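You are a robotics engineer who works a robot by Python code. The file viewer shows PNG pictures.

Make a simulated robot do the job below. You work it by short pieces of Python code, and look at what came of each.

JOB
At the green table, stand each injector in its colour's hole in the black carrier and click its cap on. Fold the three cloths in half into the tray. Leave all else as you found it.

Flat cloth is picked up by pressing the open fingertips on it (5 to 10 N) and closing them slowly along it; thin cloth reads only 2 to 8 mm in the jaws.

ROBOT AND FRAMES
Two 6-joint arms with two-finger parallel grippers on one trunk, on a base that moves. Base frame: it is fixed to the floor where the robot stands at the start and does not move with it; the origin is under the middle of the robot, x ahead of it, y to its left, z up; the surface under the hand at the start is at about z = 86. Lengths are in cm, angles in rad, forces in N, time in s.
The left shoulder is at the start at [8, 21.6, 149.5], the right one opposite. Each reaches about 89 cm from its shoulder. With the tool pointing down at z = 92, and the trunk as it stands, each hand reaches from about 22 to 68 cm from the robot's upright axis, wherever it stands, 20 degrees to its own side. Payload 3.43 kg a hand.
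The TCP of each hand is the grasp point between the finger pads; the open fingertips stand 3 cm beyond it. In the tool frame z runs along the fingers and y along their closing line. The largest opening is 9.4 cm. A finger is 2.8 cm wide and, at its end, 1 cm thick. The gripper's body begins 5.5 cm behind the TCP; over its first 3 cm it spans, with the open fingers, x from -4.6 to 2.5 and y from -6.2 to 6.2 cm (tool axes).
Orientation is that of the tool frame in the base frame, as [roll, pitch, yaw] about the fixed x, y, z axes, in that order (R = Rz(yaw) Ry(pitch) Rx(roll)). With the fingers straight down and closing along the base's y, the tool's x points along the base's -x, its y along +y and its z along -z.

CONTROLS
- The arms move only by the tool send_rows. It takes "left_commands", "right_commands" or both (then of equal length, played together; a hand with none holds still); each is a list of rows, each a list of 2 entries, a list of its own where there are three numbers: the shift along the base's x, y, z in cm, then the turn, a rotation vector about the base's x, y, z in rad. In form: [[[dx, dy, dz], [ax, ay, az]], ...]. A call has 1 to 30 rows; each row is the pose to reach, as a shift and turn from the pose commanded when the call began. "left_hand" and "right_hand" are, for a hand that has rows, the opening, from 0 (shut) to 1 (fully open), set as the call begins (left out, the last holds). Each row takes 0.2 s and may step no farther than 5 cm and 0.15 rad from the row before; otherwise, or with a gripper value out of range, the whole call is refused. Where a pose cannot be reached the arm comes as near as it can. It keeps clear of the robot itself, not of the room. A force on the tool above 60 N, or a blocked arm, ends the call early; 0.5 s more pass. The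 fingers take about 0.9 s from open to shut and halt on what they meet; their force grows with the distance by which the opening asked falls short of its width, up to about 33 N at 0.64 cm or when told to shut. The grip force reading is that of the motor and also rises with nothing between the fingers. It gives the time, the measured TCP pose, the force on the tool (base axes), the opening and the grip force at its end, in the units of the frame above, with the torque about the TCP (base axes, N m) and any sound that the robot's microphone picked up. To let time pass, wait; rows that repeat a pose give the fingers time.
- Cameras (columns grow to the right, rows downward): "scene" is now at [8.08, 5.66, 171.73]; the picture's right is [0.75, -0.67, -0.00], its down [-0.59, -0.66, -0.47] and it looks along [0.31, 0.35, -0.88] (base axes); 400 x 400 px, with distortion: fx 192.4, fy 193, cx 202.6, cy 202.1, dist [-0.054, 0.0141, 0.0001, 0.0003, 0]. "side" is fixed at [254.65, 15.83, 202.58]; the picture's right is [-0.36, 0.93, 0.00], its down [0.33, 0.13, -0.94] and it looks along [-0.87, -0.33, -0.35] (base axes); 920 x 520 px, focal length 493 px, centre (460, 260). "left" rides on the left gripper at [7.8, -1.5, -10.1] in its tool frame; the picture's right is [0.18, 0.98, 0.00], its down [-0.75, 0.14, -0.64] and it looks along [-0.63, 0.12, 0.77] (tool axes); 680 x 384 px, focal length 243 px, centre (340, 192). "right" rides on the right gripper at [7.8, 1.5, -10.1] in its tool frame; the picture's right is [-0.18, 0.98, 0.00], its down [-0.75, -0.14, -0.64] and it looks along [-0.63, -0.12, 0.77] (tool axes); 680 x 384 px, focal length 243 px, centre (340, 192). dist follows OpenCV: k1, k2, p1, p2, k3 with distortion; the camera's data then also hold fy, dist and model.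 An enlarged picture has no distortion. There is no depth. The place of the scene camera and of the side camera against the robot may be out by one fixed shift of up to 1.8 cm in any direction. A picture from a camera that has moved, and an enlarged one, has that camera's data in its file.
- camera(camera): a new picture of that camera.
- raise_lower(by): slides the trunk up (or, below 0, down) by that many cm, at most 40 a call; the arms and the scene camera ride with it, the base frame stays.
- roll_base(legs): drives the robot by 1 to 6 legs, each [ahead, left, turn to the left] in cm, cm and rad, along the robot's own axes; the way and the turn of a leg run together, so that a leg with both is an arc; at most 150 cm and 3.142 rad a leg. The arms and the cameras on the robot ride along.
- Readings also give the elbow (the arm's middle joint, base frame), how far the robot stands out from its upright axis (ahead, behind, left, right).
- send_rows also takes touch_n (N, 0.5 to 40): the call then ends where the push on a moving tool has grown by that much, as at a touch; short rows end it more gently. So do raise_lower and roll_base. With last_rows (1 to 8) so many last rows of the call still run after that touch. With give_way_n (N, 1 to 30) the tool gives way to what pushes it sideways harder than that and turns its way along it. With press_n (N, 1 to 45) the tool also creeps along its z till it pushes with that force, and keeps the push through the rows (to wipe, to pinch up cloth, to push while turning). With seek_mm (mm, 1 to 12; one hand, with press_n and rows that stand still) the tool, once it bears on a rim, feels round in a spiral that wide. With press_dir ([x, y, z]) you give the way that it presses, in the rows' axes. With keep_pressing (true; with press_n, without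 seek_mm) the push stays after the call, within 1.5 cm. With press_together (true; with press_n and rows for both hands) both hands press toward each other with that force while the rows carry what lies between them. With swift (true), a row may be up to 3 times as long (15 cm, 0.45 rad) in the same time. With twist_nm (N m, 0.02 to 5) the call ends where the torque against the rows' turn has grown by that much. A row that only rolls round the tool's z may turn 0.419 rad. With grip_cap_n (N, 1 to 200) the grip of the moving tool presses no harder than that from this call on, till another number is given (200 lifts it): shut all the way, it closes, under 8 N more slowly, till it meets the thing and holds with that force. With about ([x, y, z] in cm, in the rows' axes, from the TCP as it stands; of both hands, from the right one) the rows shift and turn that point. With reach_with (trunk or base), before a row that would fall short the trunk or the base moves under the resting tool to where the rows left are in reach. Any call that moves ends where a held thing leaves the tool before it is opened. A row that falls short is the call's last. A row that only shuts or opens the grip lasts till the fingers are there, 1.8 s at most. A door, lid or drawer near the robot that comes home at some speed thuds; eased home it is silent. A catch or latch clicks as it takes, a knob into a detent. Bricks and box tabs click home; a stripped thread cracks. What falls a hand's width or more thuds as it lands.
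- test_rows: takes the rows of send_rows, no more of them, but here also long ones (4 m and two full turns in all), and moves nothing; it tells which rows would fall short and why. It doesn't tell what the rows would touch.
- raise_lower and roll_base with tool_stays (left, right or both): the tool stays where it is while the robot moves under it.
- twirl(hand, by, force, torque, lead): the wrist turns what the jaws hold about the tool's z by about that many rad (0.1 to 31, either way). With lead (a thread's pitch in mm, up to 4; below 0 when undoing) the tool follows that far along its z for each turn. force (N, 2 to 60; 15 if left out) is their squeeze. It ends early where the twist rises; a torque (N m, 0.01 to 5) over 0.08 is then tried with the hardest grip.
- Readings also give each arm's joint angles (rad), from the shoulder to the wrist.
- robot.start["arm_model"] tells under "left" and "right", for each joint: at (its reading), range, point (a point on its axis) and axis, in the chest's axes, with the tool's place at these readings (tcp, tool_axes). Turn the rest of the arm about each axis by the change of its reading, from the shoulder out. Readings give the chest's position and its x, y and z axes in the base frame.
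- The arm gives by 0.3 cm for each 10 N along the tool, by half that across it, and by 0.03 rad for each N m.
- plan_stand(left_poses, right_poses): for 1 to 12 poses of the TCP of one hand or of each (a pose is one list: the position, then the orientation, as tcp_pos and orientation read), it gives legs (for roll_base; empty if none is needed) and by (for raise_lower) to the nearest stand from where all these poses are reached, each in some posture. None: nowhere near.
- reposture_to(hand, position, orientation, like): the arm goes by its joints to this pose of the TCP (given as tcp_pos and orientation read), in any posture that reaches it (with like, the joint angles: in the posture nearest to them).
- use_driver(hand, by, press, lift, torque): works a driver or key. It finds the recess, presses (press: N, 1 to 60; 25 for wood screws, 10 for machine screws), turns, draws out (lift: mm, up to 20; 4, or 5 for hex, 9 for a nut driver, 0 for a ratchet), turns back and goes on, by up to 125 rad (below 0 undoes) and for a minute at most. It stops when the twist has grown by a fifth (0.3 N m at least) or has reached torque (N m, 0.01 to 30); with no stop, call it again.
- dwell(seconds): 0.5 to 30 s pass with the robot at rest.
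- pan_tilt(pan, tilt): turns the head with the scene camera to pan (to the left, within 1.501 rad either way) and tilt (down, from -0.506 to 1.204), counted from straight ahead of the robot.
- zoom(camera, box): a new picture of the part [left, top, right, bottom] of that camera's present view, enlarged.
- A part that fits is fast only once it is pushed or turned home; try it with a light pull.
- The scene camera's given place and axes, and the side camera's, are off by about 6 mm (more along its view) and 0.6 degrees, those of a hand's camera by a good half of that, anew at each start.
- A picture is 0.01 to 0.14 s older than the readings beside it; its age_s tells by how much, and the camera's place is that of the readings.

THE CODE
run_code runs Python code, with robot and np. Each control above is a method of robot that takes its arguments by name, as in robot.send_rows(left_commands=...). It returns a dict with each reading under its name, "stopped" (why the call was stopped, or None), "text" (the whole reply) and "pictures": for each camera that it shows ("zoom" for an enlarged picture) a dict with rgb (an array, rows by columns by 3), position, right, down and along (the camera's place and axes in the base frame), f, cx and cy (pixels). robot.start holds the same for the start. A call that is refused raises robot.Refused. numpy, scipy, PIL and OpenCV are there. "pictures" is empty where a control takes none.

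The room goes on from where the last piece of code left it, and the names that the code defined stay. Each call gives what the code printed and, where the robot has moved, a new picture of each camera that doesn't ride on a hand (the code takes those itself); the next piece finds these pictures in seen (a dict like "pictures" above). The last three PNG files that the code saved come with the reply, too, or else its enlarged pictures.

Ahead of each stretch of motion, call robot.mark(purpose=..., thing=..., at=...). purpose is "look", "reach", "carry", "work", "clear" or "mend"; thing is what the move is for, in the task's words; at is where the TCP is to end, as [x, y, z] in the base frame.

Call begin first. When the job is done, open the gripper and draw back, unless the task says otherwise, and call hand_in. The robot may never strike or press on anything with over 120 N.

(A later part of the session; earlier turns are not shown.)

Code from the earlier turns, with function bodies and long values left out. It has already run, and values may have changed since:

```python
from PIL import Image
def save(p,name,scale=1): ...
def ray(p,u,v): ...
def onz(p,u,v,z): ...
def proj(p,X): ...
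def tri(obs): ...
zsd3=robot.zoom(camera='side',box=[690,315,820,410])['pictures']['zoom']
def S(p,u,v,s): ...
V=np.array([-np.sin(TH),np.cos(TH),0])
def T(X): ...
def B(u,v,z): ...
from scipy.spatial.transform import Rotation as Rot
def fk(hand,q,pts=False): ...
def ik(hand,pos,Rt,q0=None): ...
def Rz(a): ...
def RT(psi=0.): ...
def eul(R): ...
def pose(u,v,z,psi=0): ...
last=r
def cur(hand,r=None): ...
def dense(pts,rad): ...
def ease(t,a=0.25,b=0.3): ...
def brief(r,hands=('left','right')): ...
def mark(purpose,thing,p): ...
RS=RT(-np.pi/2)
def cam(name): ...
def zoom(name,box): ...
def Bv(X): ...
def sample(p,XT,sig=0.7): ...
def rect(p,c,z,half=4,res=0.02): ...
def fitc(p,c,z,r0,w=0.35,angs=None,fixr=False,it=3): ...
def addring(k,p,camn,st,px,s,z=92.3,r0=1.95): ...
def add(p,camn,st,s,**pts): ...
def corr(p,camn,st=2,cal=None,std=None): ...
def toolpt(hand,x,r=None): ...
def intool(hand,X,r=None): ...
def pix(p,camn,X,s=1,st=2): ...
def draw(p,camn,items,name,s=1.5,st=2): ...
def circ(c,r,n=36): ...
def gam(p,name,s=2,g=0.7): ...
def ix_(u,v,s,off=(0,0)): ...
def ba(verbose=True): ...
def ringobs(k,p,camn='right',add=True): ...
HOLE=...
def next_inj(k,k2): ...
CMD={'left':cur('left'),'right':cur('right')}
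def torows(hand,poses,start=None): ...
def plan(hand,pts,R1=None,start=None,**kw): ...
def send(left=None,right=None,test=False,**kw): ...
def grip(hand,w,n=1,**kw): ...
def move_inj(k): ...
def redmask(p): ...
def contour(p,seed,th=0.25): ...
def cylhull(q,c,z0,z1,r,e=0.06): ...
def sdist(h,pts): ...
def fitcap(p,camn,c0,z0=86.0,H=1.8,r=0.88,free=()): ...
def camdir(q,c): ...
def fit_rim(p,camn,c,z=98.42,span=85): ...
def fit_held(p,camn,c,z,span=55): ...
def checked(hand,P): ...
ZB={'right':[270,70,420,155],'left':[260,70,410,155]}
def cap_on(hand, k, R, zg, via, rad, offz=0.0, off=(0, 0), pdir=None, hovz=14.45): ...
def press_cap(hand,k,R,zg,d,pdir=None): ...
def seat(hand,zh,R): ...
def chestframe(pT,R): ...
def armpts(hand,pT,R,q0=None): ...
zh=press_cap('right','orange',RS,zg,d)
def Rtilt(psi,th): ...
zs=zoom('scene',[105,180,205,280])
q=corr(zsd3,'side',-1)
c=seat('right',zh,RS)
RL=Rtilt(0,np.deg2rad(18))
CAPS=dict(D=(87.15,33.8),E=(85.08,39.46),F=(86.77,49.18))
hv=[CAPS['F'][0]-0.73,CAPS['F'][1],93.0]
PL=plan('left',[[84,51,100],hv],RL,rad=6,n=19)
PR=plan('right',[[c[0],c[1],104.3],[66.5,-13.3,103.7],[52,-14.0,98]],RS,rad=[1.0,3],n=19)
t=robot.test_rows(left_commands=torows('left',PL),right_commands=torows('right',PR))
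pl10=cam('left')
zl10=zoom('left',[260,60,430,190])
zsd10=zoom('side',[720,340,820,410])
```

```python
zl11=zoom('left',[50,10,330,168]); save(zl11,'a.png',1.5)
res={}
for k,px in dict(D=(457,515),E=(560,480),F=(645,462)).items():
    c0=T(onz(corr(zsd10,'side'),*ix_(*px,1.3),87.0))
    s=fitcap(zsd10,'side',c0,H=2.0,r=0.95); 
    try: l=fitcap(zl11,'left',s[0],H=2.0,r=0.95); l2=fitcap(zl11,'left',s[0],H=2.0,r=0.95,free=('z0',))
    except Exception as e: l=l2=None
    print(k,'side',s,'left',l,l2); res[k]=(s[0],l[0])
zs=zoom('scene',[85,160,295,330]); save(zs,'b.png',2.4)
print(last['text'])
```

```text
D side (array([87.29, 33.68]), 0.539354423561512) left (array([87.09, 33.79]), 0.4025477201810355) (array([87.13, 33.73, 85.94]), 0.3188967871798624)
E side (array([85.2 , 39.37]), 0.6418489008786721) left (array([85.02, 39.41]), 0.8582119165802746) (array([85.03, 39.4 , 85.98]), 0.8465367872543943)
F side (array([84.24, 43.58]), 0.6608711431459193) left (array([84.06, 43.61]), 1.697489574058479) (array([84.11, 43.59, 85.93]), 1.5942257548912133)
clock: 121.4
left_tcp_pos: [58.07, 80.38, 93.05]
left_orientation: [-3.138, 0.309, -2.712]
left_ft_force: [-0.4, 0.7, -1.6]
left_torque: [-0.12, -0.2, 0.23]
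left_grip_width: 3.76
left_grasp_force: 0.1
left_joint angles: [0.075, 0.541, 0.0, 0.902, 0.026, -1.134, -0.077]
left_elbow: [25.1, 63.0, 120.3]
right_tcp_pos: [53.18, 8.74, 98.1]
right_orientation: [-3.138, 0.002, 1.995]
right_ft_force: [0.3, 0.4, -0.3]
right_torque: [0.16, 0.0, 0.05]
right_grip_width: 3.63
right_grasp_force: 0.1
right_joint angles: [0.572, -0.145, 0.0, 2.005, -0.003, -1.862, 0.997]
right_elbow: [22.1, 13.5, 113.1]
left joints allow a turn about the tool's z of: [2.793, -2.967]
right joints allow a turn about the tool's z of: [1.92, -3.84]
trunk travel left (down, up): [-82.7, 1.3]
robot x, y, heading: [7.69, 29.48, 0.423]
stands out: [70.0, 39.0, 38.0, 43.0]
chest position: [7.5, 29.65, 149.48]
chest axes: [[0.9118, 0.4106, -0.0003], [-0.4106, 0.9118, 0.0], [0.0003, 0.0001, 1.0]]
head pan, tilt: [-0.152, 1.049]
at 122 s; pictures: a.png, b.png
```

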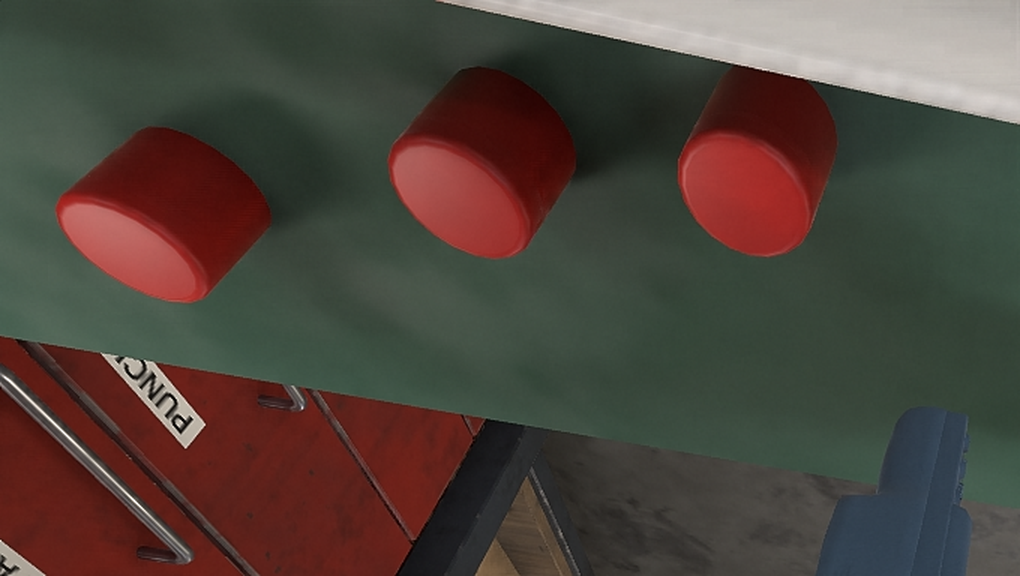

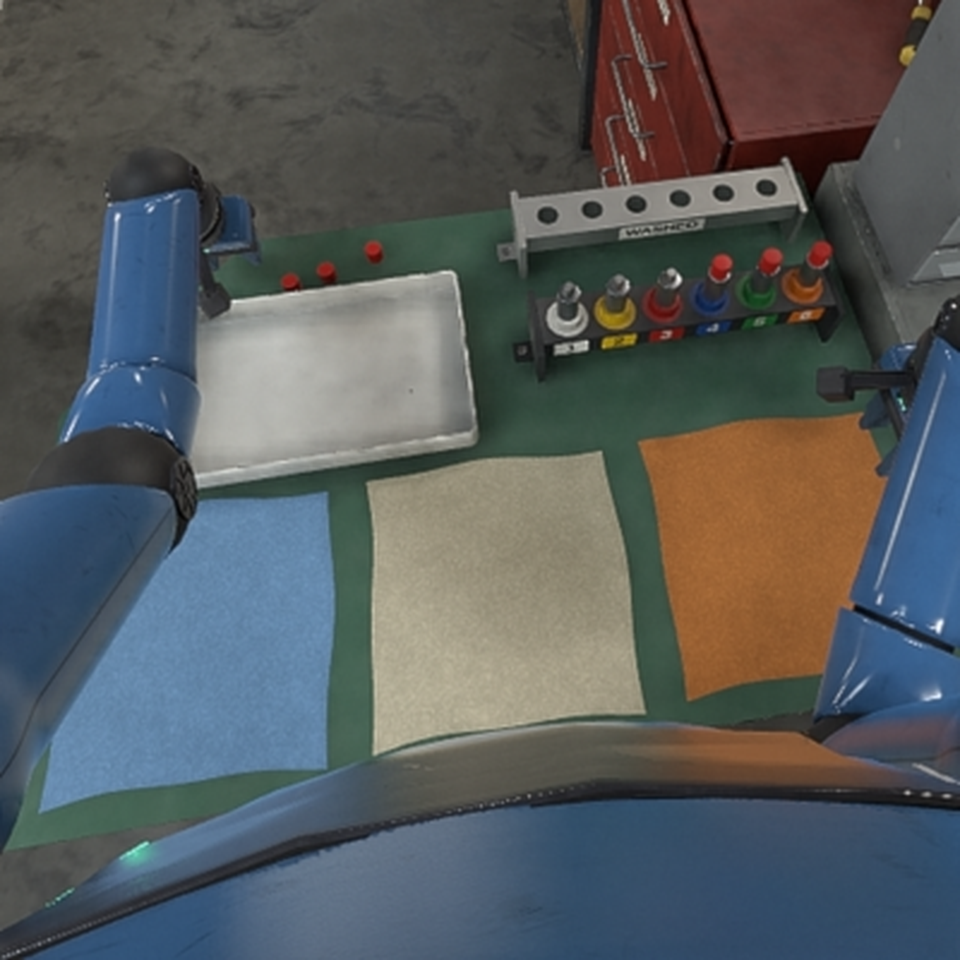

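```python
CAPS=dict(D=(87.12,33.75),E=(85.05,39.41),F=(84.1,43.6))
g=[CAPS['F'][0]-0.23,CAPS['F'][1],89.55]
mark('reach','cap',g)
send(left=checked('left',plan('left',[[g[0],g[1],93.2],[g[0],g[1],92.2]],RL,rad=1.0,step=2.2)),lh=3.0)
z=zoom('left',[190,40,430,175]); save(z,'a.png',1.5)
zsd=zoom('side',[730,355,810,405]); save(zsd,'c.png',1.3)
print(fitcap(z,'left',CAPS['F'],H=2.0,r=0.95), fitcap(z,'left',CAPS['E'],H=2.0,r=0.95))
```

```text
t 123.0 stopped: None chest 149.49
  left [83.93 43.58 92.21] rot [-0.003, -0.309, 0.003] F [-0.31  1.02  0.5 ] w 2.97 g 0.2
  > left joints allow a turn about the tool's z of: [2.967, -2.967]
(array([84.02, 43.65]), 12.985495205352318) (array([85.03, 39.43]), 3.3162237499618707)
at 123 s; pictures: scene, side, a.png, c.png
```

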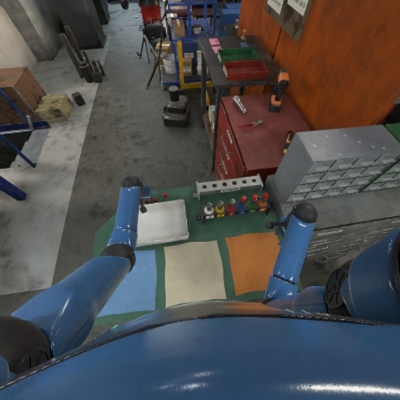

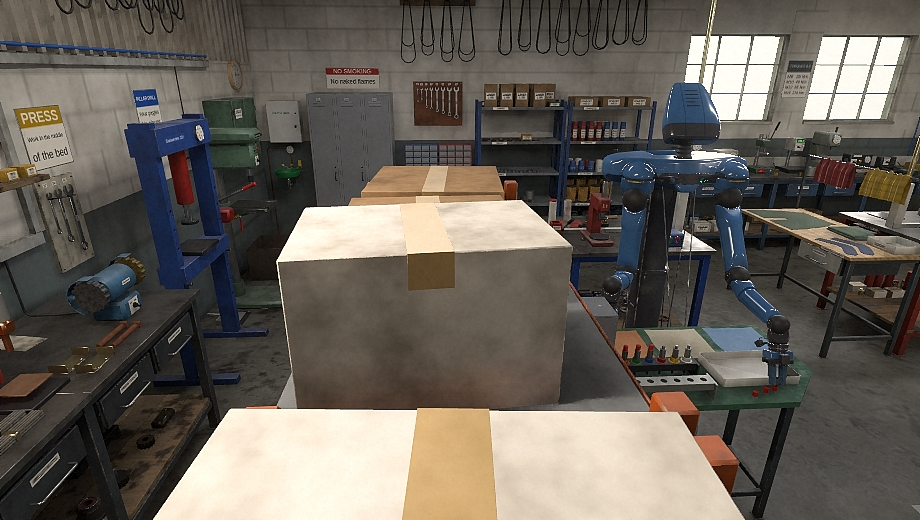

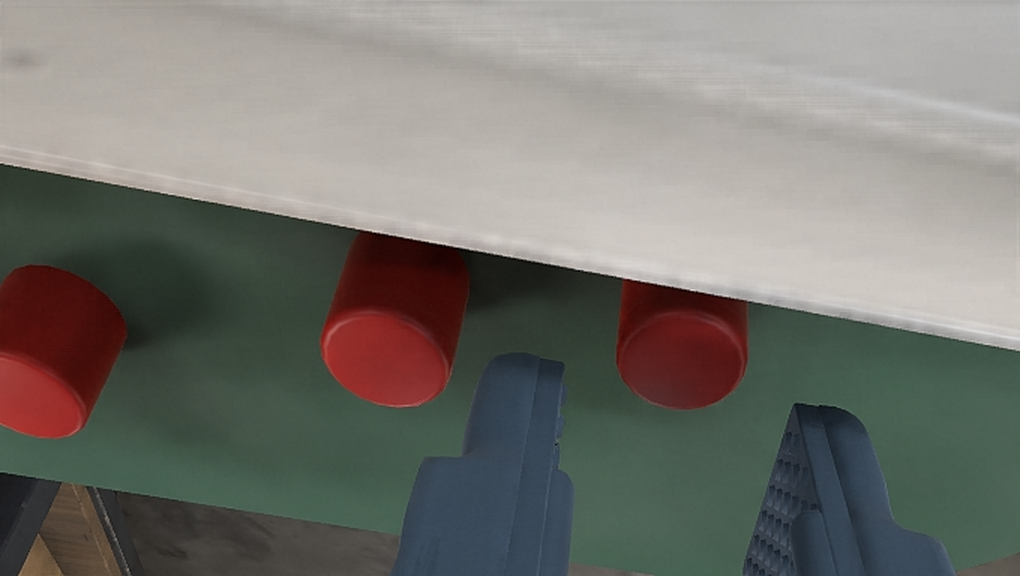

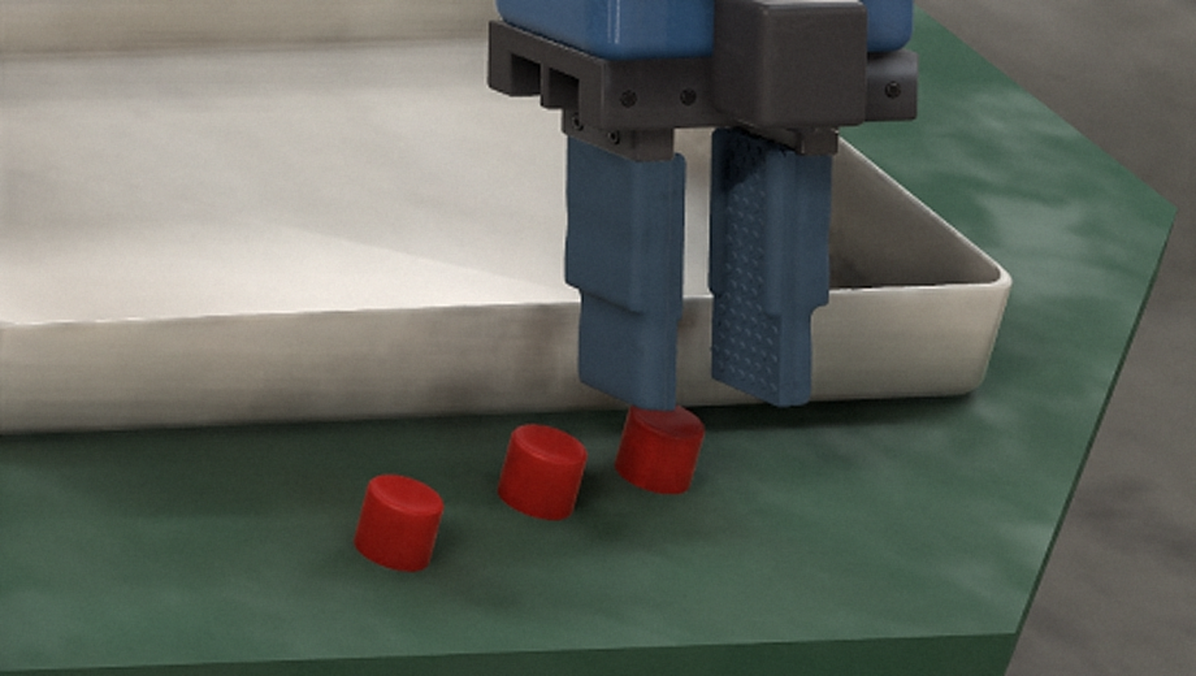

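```python
r=send(left=plan('left',[g],RL,n=5),touch_n=8); assert r['stopped'] is None
r=grip('left',0); assert 1.6<r['left_grip_width']<2.0
zg=cur('left')[0][2]
ZB['left']=[265,50,435,146]
d=cap_on('left','red',RL,zg,[[g[0],g[1],97],[79,20,103.5],[76.5,4.0,104.2]],[3,6,3.5],off=(0.23,0))
zsd=zoom('side',[630,330,700,370]); save(zsd,'c.png',1.2)
```

```text
t 124.5 stopped: None chest 149.48
  left [83.92 43.59 89.54] rot [-0.003, -0.309, 0.003] F [-0.48  0.88 -0.2 ] w 2.97 g 0.1
  > left joints allow a turn about the tool's z of: [2.967, -2.967]
t 125.0 stopped: None chest 149.48
  left [83.85 43.62 89.54] rot [-0.003, -0.309, 0.003] F [ 0.1   0.94 -0.6 ] w 1.78 g 33.4
  > left joints allow a turn about the tool's z of: [2.967, -2.967]
t 129.8 stopped: None chest 149.48
  left [ 71.28   2.58 104.03] rot [-0.005, -0.309, 0.003] F [-0.94  1.08 -0.7 ] w 1.78 g 33.3
  > left joints allow a turn about the tool's z of: [3.84, -2.094]
cap (array([71.54,  2.56]), 1.0) stub (array([71.54,  2.63]), 0.8833333333333333) d [-0.    0.07]
at 130 s; pictures: scene, side, a.png, c.png
```

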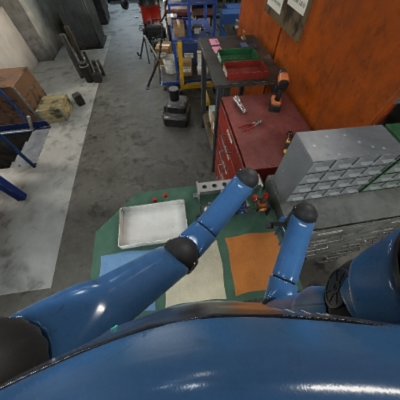

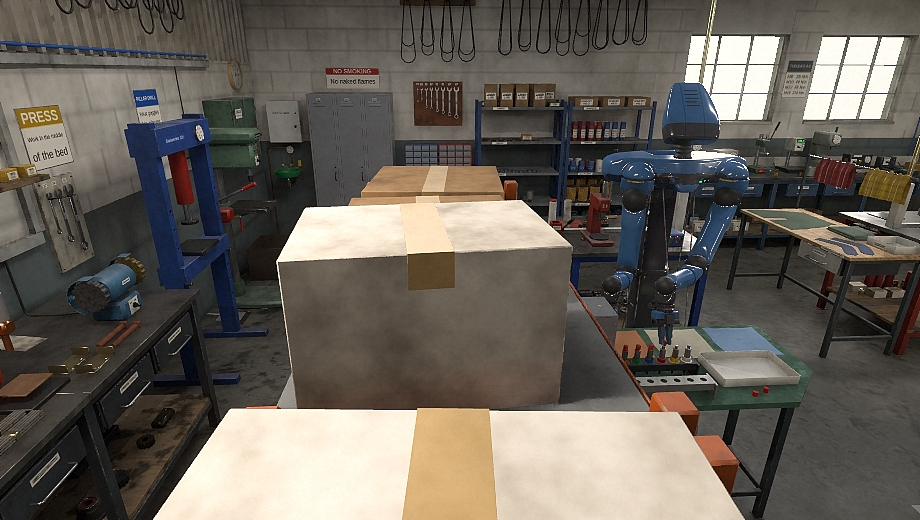

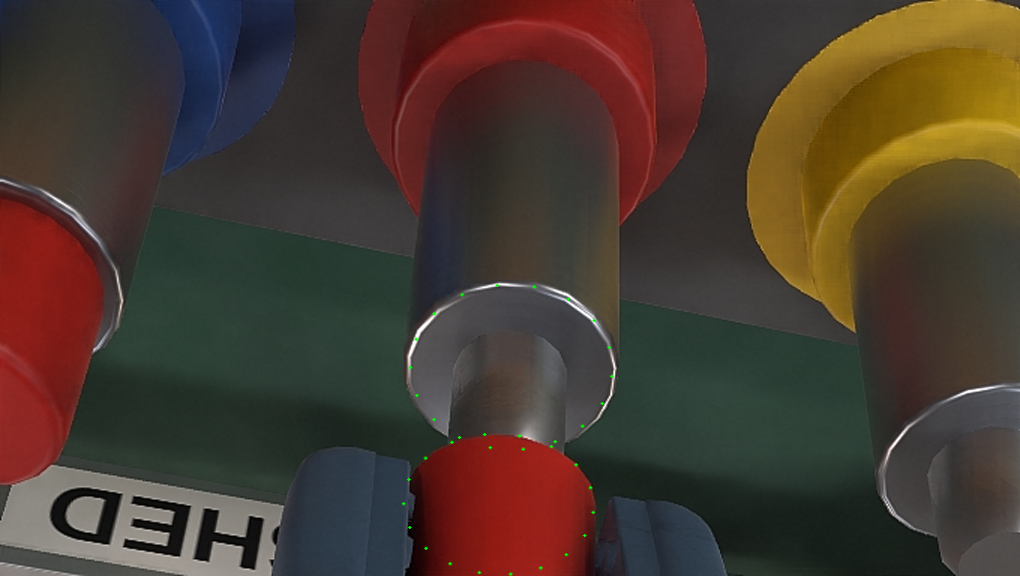

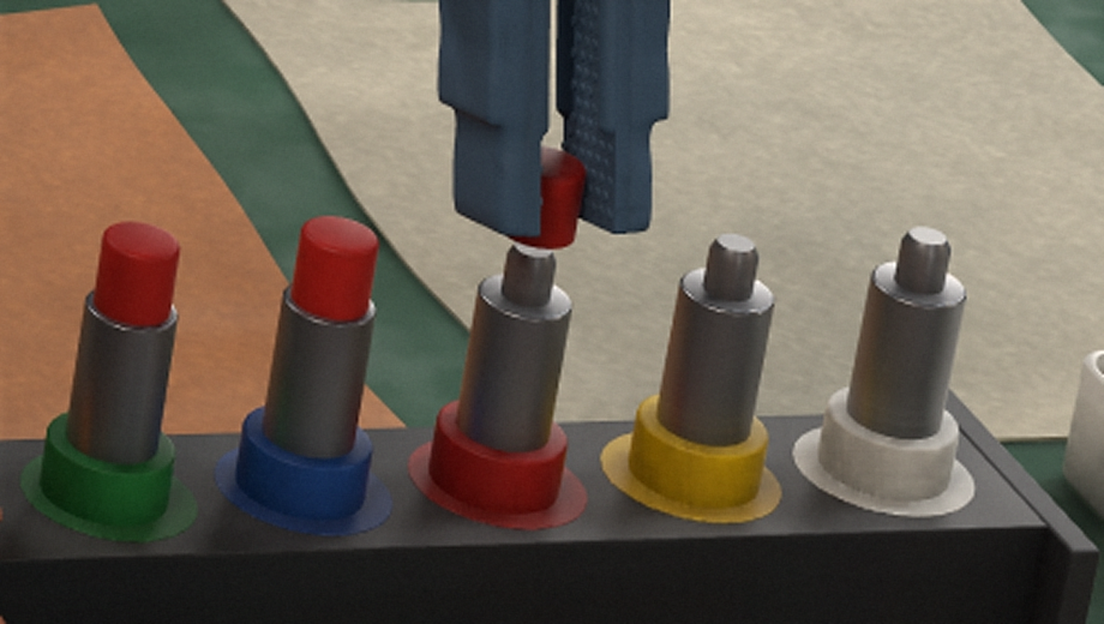

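```python
p=cur('left')[0]; zb=86+p[2]-zg
zq=zoom('side',[650,335,680,352])
draw(zq,'side',[circ([71.54,2.56,zb],.95,24),circ([71.54,2.56,zb+2],.95,24),circ([71.54,2.63,98.42],1.085,24),circ([71.54,2.63,99.9],.46,12)],'a.png',1.5)
```

```text
at 130 s; pictures: a.png
```

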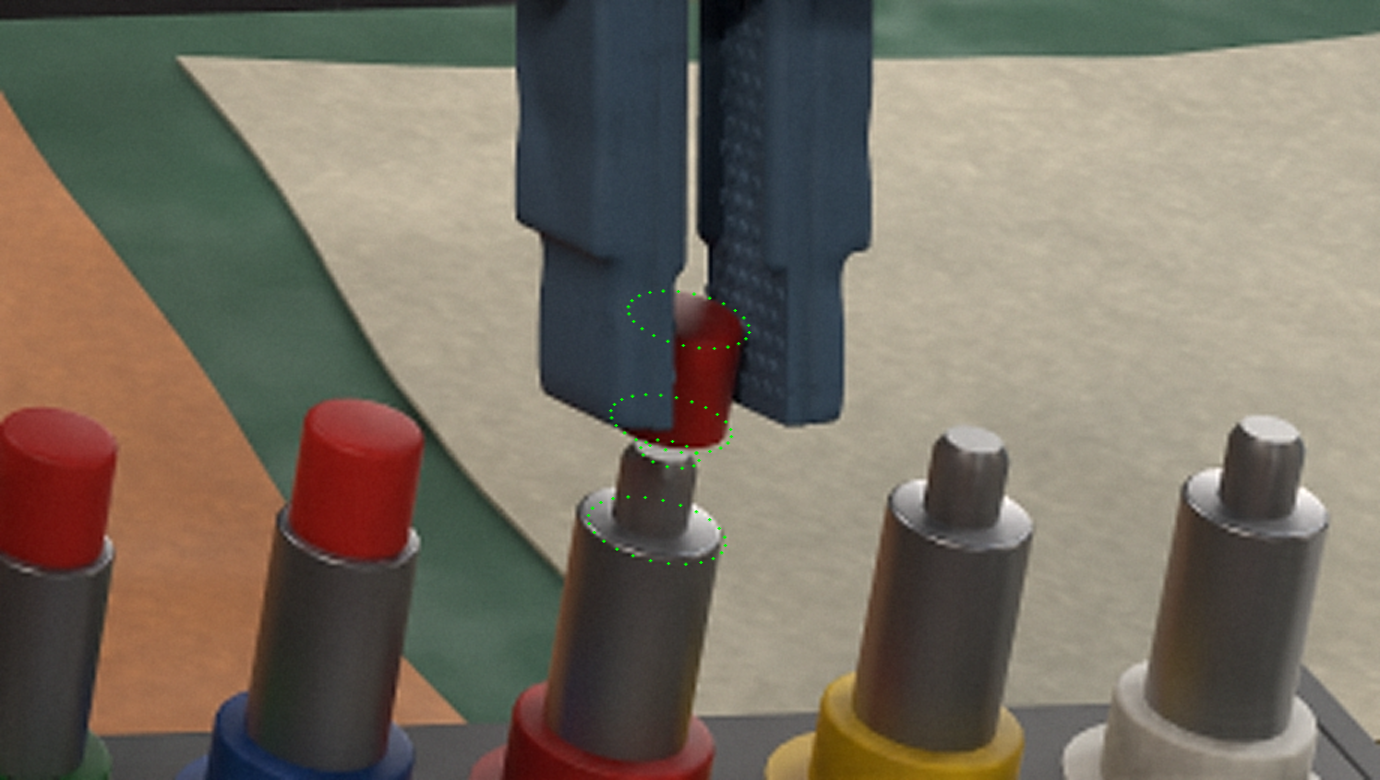

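```python
ZB['left']=[265,60,435,156]
zh=press_cap('left','red',RL,zg,np.array([0,0.05]),pdir=[0,0,-1])
zsd=zoom('side',[630,330,700,370]); save(zsd,'c.png',1.2)
zE=zoom('side',[730,360,810,405]); print({k:fitcap(zE,'side',CAPS[k],H=2.0,r=0.95) for k in 'DE'})
```

```text
t 131.1 stopped: None chest 149.5
  left [ 71.3    2.62 102.2 ] rot [-0.005, -0.312, 0.005] F [-0.7   0.87  4.1 ] w 1.78 g 32.6
  > left joints allow a turn about the tool's z of: [3.84, -2.094]
t 132.3 stopped: None chest 149.49
  left [ 71.25   2.61 102.08] rot [-0.005, -0.318, 0.004] F [-1.76  5.08 21.5 ] w 1.78 g 32.9
  > left joints allow a turn about the tool's z of: [3.84, -2.094]
  > heard: snap
snap True home z 12.539999999999992
t 133.4 stopped: None chest 149.47
  left [ 71.32   2.61 102.24] rot [-0.003, -0.309, 0.003] F [-0.42  0.52 -3.6 ] w 1.78 g 33.0
  > left joints allow a turn about the tool's z of: [3.84, -2.094]
lifted 0.1599999999999966 rim (array([71.57,  2.6 ]), 0.7833333333333333) (array([71.63,  2.62]), 0.7833333333333333)
{'D': (array([87.32, 33.65]), 0.42663165040510764), 'E': (array([85.22, 39.35]), 0.5497327109117933)}
at 133 s; pictures: scene, side, b.png, c.png
```

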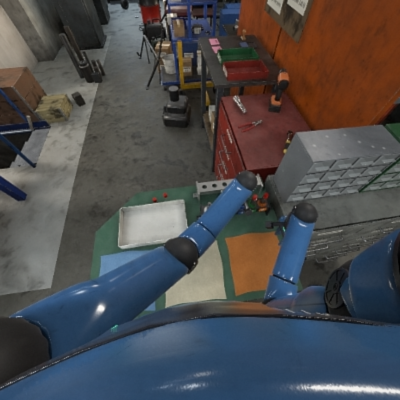

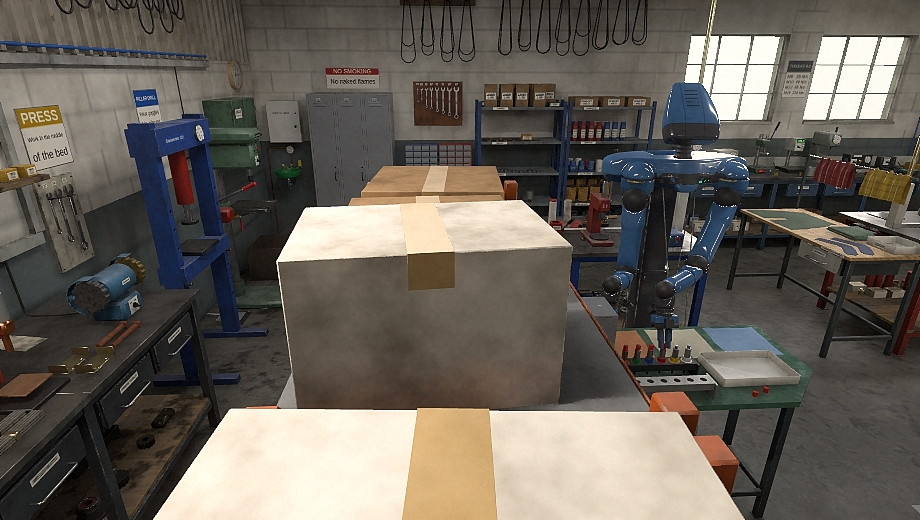

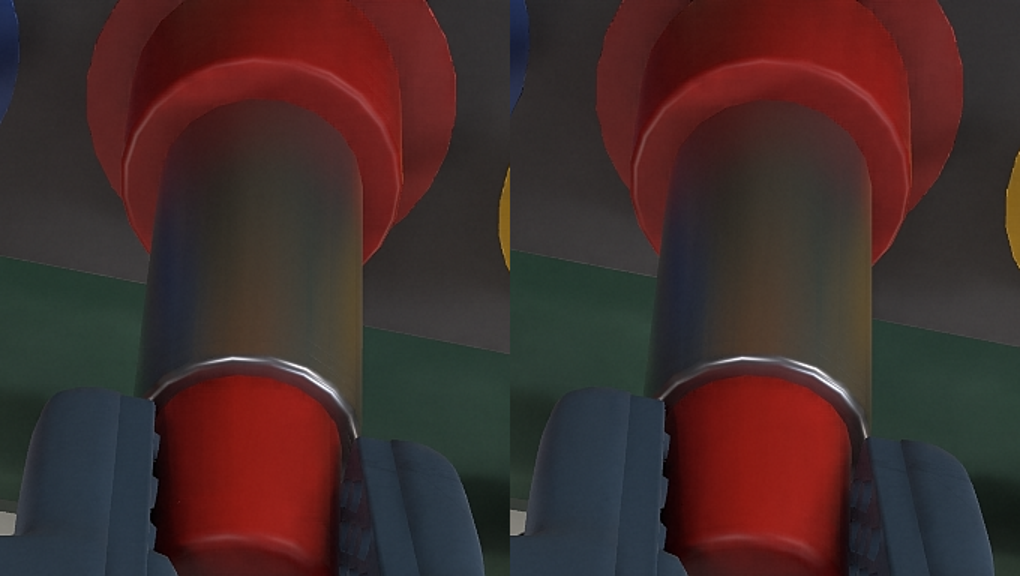

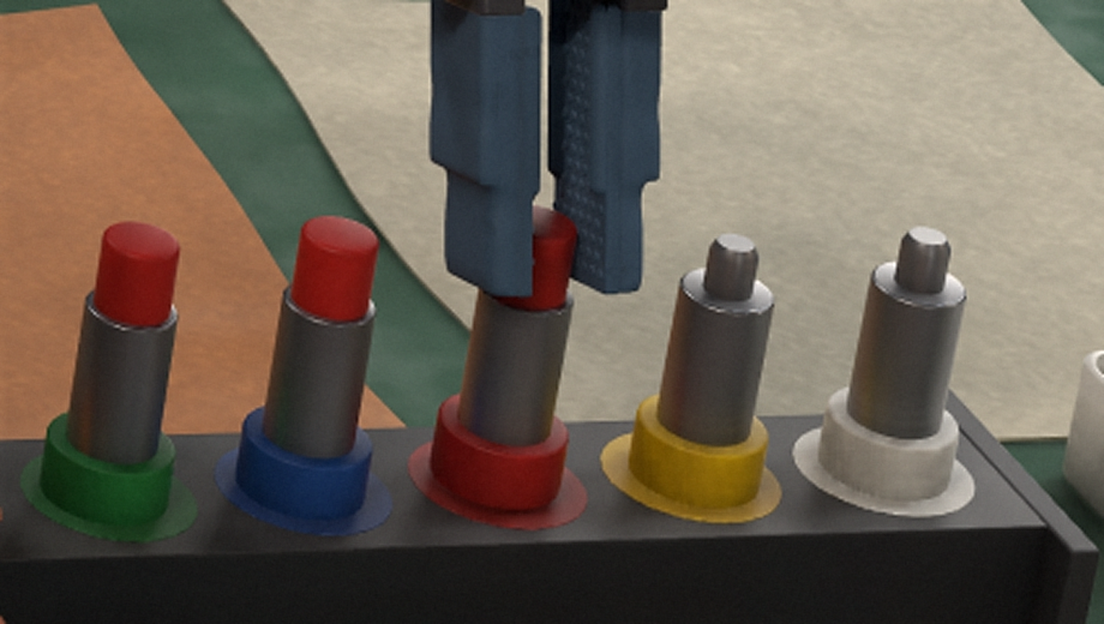

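```python
import inspect
def press_cap(hand,k,R,zg,d,pdir=None,defl=1.3):
    c=CMD[hand][0].copy(); e=np.array([c[0]+d[0],c[1]+d[1],zg+12.35])
    mark('work','cap',[e[0],e[1],zg+12.56])
    r=send(**{hand:plan(hand,[[e[0],e[1],c[2]-0.3],e],R,n=5,rad=0.3)},touch_n=8)
    assert cur(hand)[0][2]<zg+12.9,'rides on the stub'
    Rc=CMD[hand][1]
    r=send(**{hand:[CMD[hand]]*5},press_n=22,press_dir=pdir); snap='snap' in r['text'] or 'click' in r['text']
    m=cur(hand)[0]; CMD[hand]=(np.array([e[0],e[1],m[2]-defl]),Rc); zh=m[2]
    z0=zoom(hand,ZB[hand]); print('snap',snap,'home z',zh-zg)
    assert snap
    r=send(**{hand:plan(hand,[[e[0],e[1],zh+0.4]],R,n=3)}); p=cur(hand)[0]; CMD[hand]=(p.copy(),CMD[hand][1])
    z1=zoom(hand,ZB[hand])
    Image.fromarray(np.hstack([z0['rgb'][:,170:510],z1['rgb'][:,170:510]]).astype(np.uint8)).resize((1020,576)).save('b.png')
    print('lifted',p[2]-zh)
    return zh
def fetch_left(zh,key):
    c=CMD['left'][0].copy()
    send(left=plan('left',[[c[0],c[1],zh-0.05]],RL,n=2))
    mark('clear','cap',[c[0],c[1],zh+2.2]); grip('left',3.2)
    g=[CAPS[key][0]-0.23,CAPS[key][1],89.55]
    mark('reach','cap',g)
    r=send(left=checked('left',plan('left',[[c[0],c[1],104.8],[79,22,104],[g[0],g[1],97],[g[0],g[1],92.2]],RL,rad=[1.0,6,3],step=3.3))); assert r['stopped'] is None
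    z=zoom('left',[190,40,430,175]); save(z,'a.png',1.2)
    q=corr(z,'left'); c=fitc(q,CAPS[key],88.0,0.92,0.3,fixr=True); print('cap top',c)
    return g,c
g,c=fetch_left(zh,'E')
```

```text
t 134.0 stopped: None chest 149.48
  left [ 71.3    2.63 102.14] rot [-0.003, -0.309, 0.003] F [-0.88  0.73 -4.2 ] w 1.78 g 33.4
  > left joints allow a turn about the tool's z of: [3.84, -2.094]
t 134.8 stopped: None chest 149.49
  left [ 71.25   2.59 102.25] rot [-0.005, -0.309, 0.004] F [-1.13  0.4  -0.7 ] w 3.17 g 0.0
  > left joints allow a turn about the tool's z of: [3.84, -2.094]
t 139.0 stopped: None chest 149.49
  left [84.78 39.4  92.41] rot [-0.003, -0.309, 0.003] F [ 1.52  1.18 -0.5 ] w 3.17 g 0.1
  > left joints allow a turn about the tool's z of: [3.142, -2.793]
cap top (array([84.94, 39.43]), 0.92, 0.875)
at 139 s; pictures: scene, side, a.png
```

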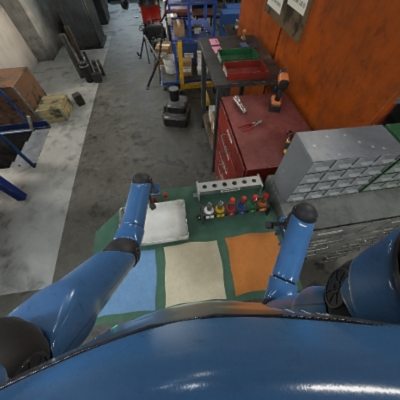

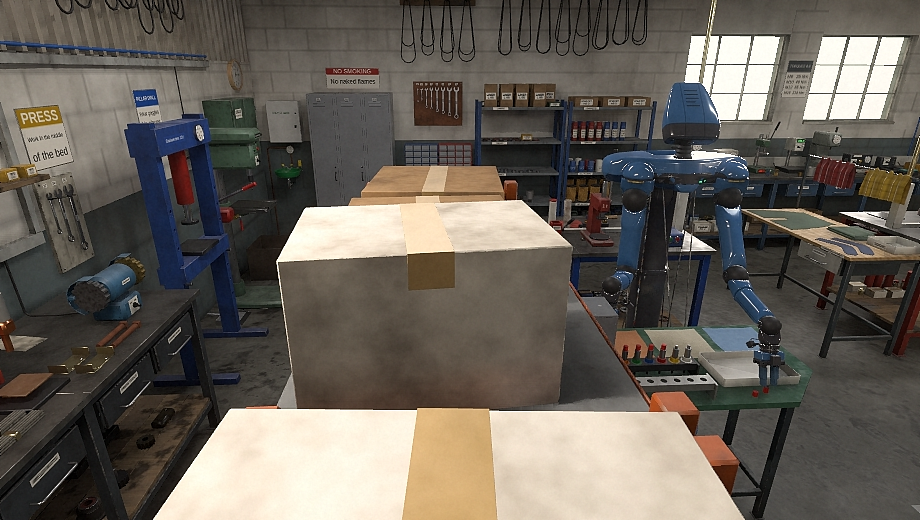

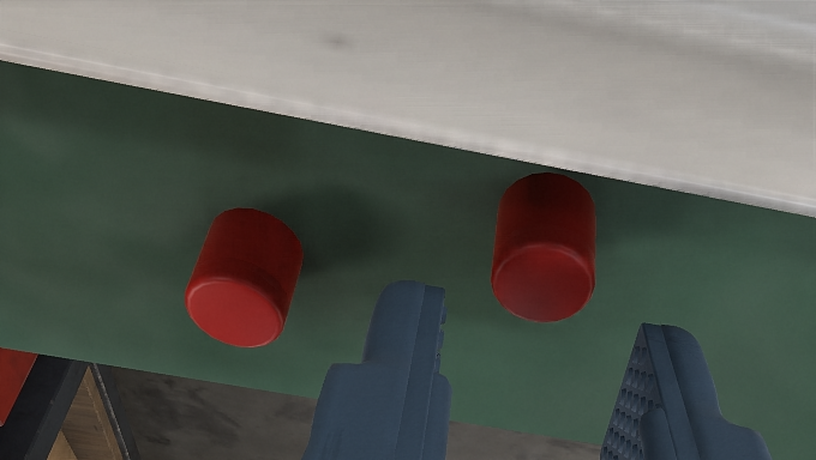

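```python
def do_left(g,k):
    CMD['left']=(cur('left')[0],CMD['left'][1])
    r=send(left=plan('left',[g],RL,n=4)); assert r['stopped'] is None
    r=grip('left',0); assert 1.6<r['left_grip_width']<2.0
    zg=cur('left')[0][2]; v=HOLE[k][1]
    d=cap_on('left',k,RL,zg,[[g[0],g[1],97],[79,v+14,103.5],[75.5,v+2.5,104.2]],[3,6,3.5],off=(0.23,0))
    return press_cap('left',k,RL,zg,d-np.array([0,0.02]),pdir=[0,0,-1])
zh=do_left(g,'yellow')
zsd=zoom('side',[630,330,700,370]); save(zsd,'c.png',1.2)
```

```text
t 140.3 stopped: None chest 149.48
  left [84.85 39.46 89.51] rot [-0.003, -0.311, 0.003] F [-0.78  0.46 -0.6 ] w 3.17 g 0.1
  > left joints allow a turn about the tool's z of: [3.142, -2.793]
t 141.0 stopped: None chest 149.48
  left [84.74 39.48 89.46] rot [-0.003, -0.309, 0.003] F [-1.01  0.68 -1.3 ] w 1.82 g 33.7
  > left joints allow a turn about the tool's z of: [3.142, -2.793]
t 145.0 stopped: None chest 149.49
  left [ 71.21   7.86 103.88] rot [-0.003, -0.309, 0.004] F [-0.24  0.44 -1.  ] w 1.82 g 33.1
  > left joints allow a turn about the tool's z of: [3.665, -2.094]
cap (array([71.51,  7.82]), 0.98) stub (array([71.6,  8. ]), 0.85) d [0.09 0.18]
t 146.3 stopped: None chest 149.5
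  left [ 71.29   8.   102.15] rot [-0.005, -0.312, 0.005] F [-0.36  0.17  6.9 ] w 1.82 g 32.6
  > left joints allow a turn about the tool's z of: [3.665, -2.094]
t 147.5 stopped: None chest 149.49
  left [ 71.24   8.   102.02] rot [-0.006, -0.319, 0.004] F [-2.15  1.31 21.6 ] w 1.78 g 33.2
  > left joints allow a turn about the tool's z of: [3.665, -2.094]
  > heard: snap
snap True home z 12.560000000000002
t 148.6 stopped: None chest 149.47
  left [ 71.32   7.99 102.41] rot [-0.005, -0.309, 0.004] F [-0.12 -1.48 -3.9 ] w 1.78 g 33.1
  > left joints allow a turn about the tool's z of: [3.665, -2.094]
lifted 0.39000000000000057
at 149 s; pictures: scene, side, a.png, b.png, c.png
```

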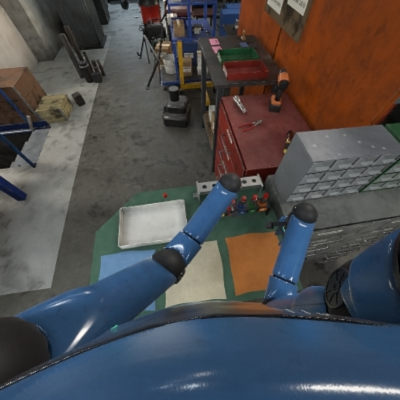

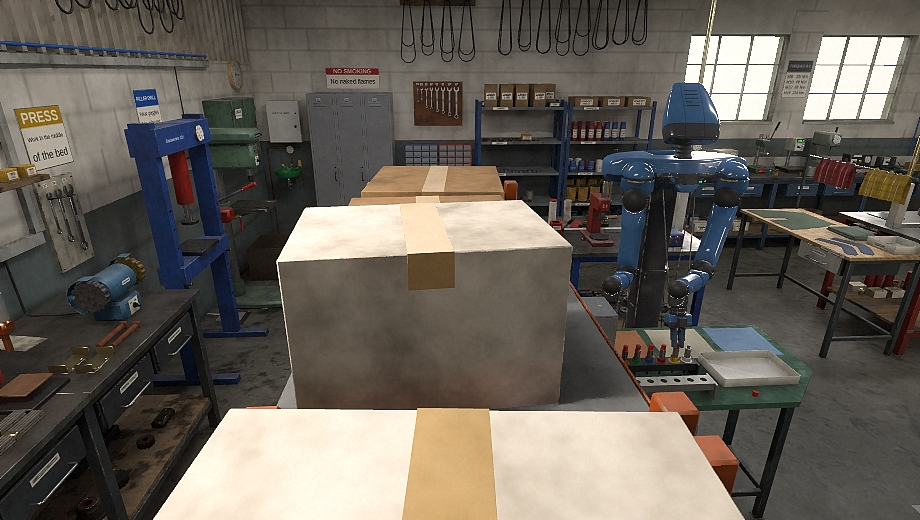

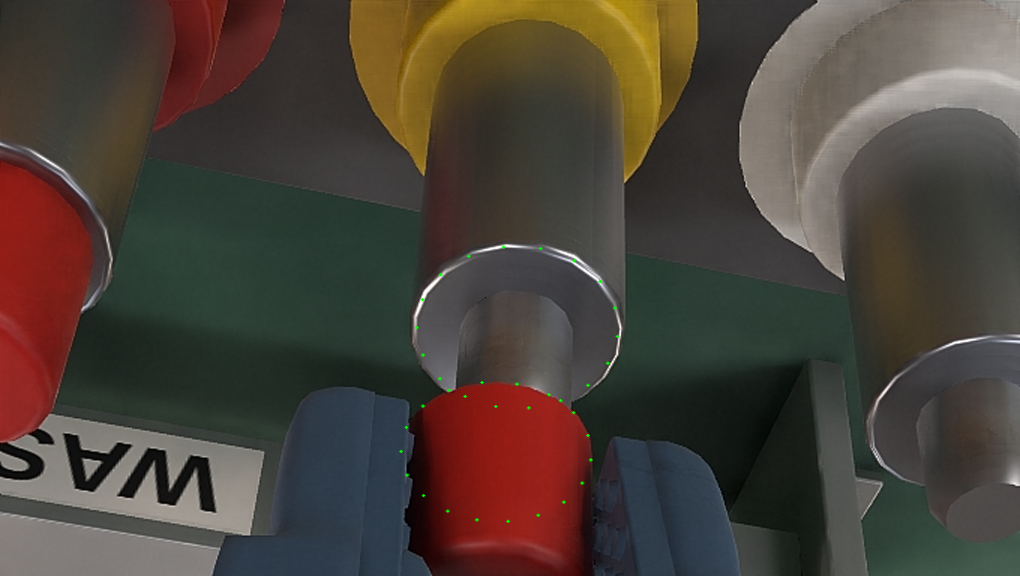

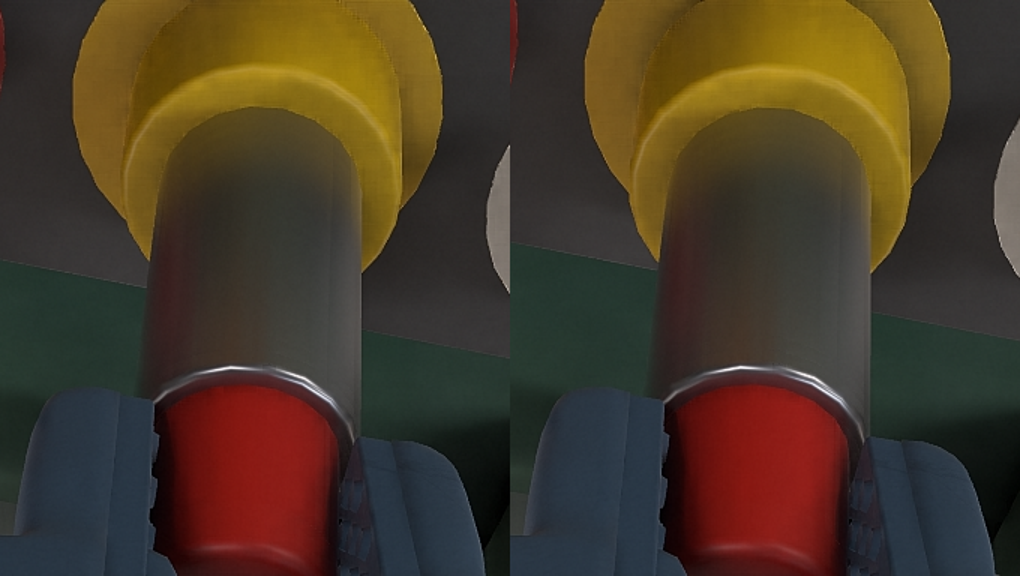

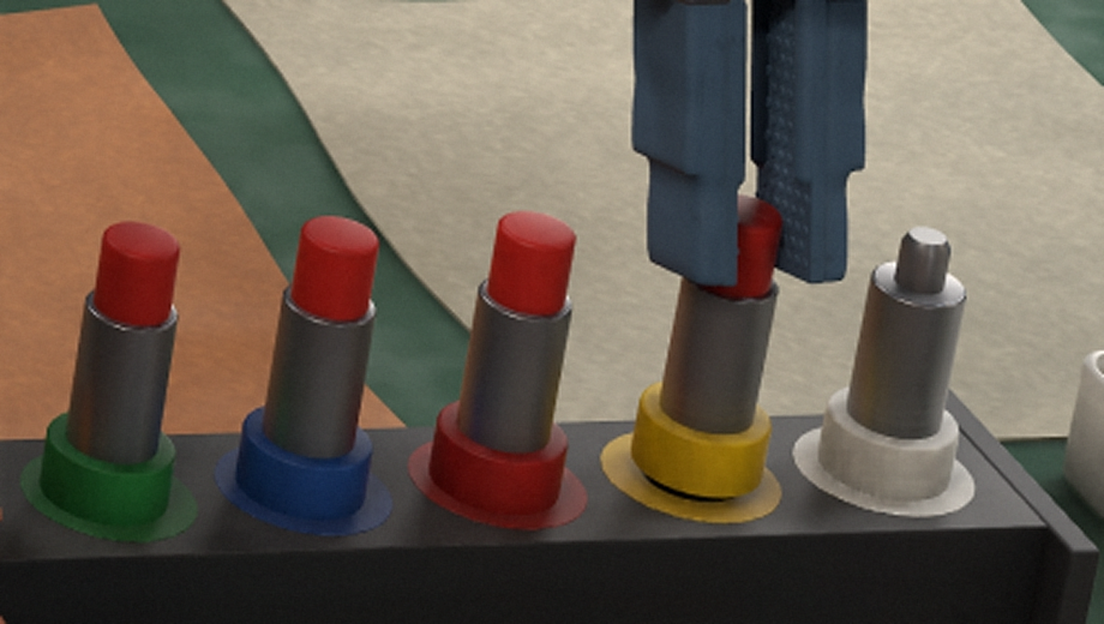

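```python
g,c=fetch_left(zh-0.12,'D')
assert c[2]>0.6 and np.linalg.norm(c[0]-CAPS['D'])<0.35
zh=do_left(g,'white')
zsd=zoom('side',[630,330,700,370]); save(zsd,'c.png',1.2)
```

```text
t 149.2 stopped: None chest 149.49
  left [ 71.32   7.99 102.03] rot [-0.005, -0.311, 0.004] F [-0.42 -0.69 -1.2 ] w 1.78 g 32.8
  > left joints allow a turn about the tool's z of: [3.665, -2.094]
t 150.1 stopped: None chest 149.48
  left [ 71.31   8.09 101.98] rot [-0.001, -0.312, 0.003] F [-0.61 -0.38 -0.3 ] w 3.2 g 0.1
  > left joints allow a turn about the tool's z of: [3.665, -2.094]
t 153.7 stopped: None chest 149.48
  left [86.83 33.84 92.29] rot [-0.001, -0.312, 0.003] F [-1.15 -0.36  0.3 ] w 3.2 g 0.2
  > left joints allow a turn about the tool's z of: [3.142, -2.618]
cap top (array([86.98, 33.76]), 0.92, 0.825)
t 154.7 stopped: None chest 149.49
  left [86.95 33.73 89.58] rot [0.001, -0.312, 0.002] F [ 0.14 -0.17 -0.4 ] w 3.2 g 0.0
  > left joints allow a turn about the tool's z of: [3.316, -2.618]
t 155.5 stopped: None chest 149.48
  left [86.93 33.73 89.64] rot [0.0, -0.314, 0.004] F [ 0.51 -0.34 -0.8 ] w 1.75 g 32.9
  > left joints allow a turn about the tool's z of: [3.316, -2.618]
t 158.8 stopped: None chest 149.48
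  left [ 71.26  13.01 104.15] rot [0.001, -0.314, 0.002] F [ 0.8   1.28 -0.5 ] w 1.75 g 32.7
  > left joints allow a turn about the tool's z of: [3.665, -2.269]
cap (array([71.54, 12.98]), 0.98) stub (array([71.55, 13.13]), 0.8833333333333333) d [0.01 0.16]
t 160.1 stopped: None chest 149.5
  left [ 71.3   13.11 102.25] rot [-0.001, -0.314, 0.003] F [-0.21  1.96  3.8 ] w 1.75 g 33.1
  > left joints allow a turn about the tool's z of: [3.665, -2.269]
t 161.3 stopped: None chest 149.5
  left [ 71.28  13.13 102.11] rot [-0.005, -0.325, 0.003] F [-2.01  4.53 22.2 ] w 1.75 g 33.6
  > left joints allow a turn about the tool's z of: [3.665, -2.269]
  > heard: snap
snap True home z 12.469999999999999
t 162.4 stopped: None chest 149.47
  left [ 71.32  13.14 102.51] rot [-0.0, -0.314, 0.002] F [ 0.59  2.26 -4.5 ] w 1.72 g 32.8
  > left joints allow a turn about the tool's z of: [3.665, -2.269]
lifted 0.4000000000000057
at 162 s; pictures: scene, side, a.png, b.png, c.png
```

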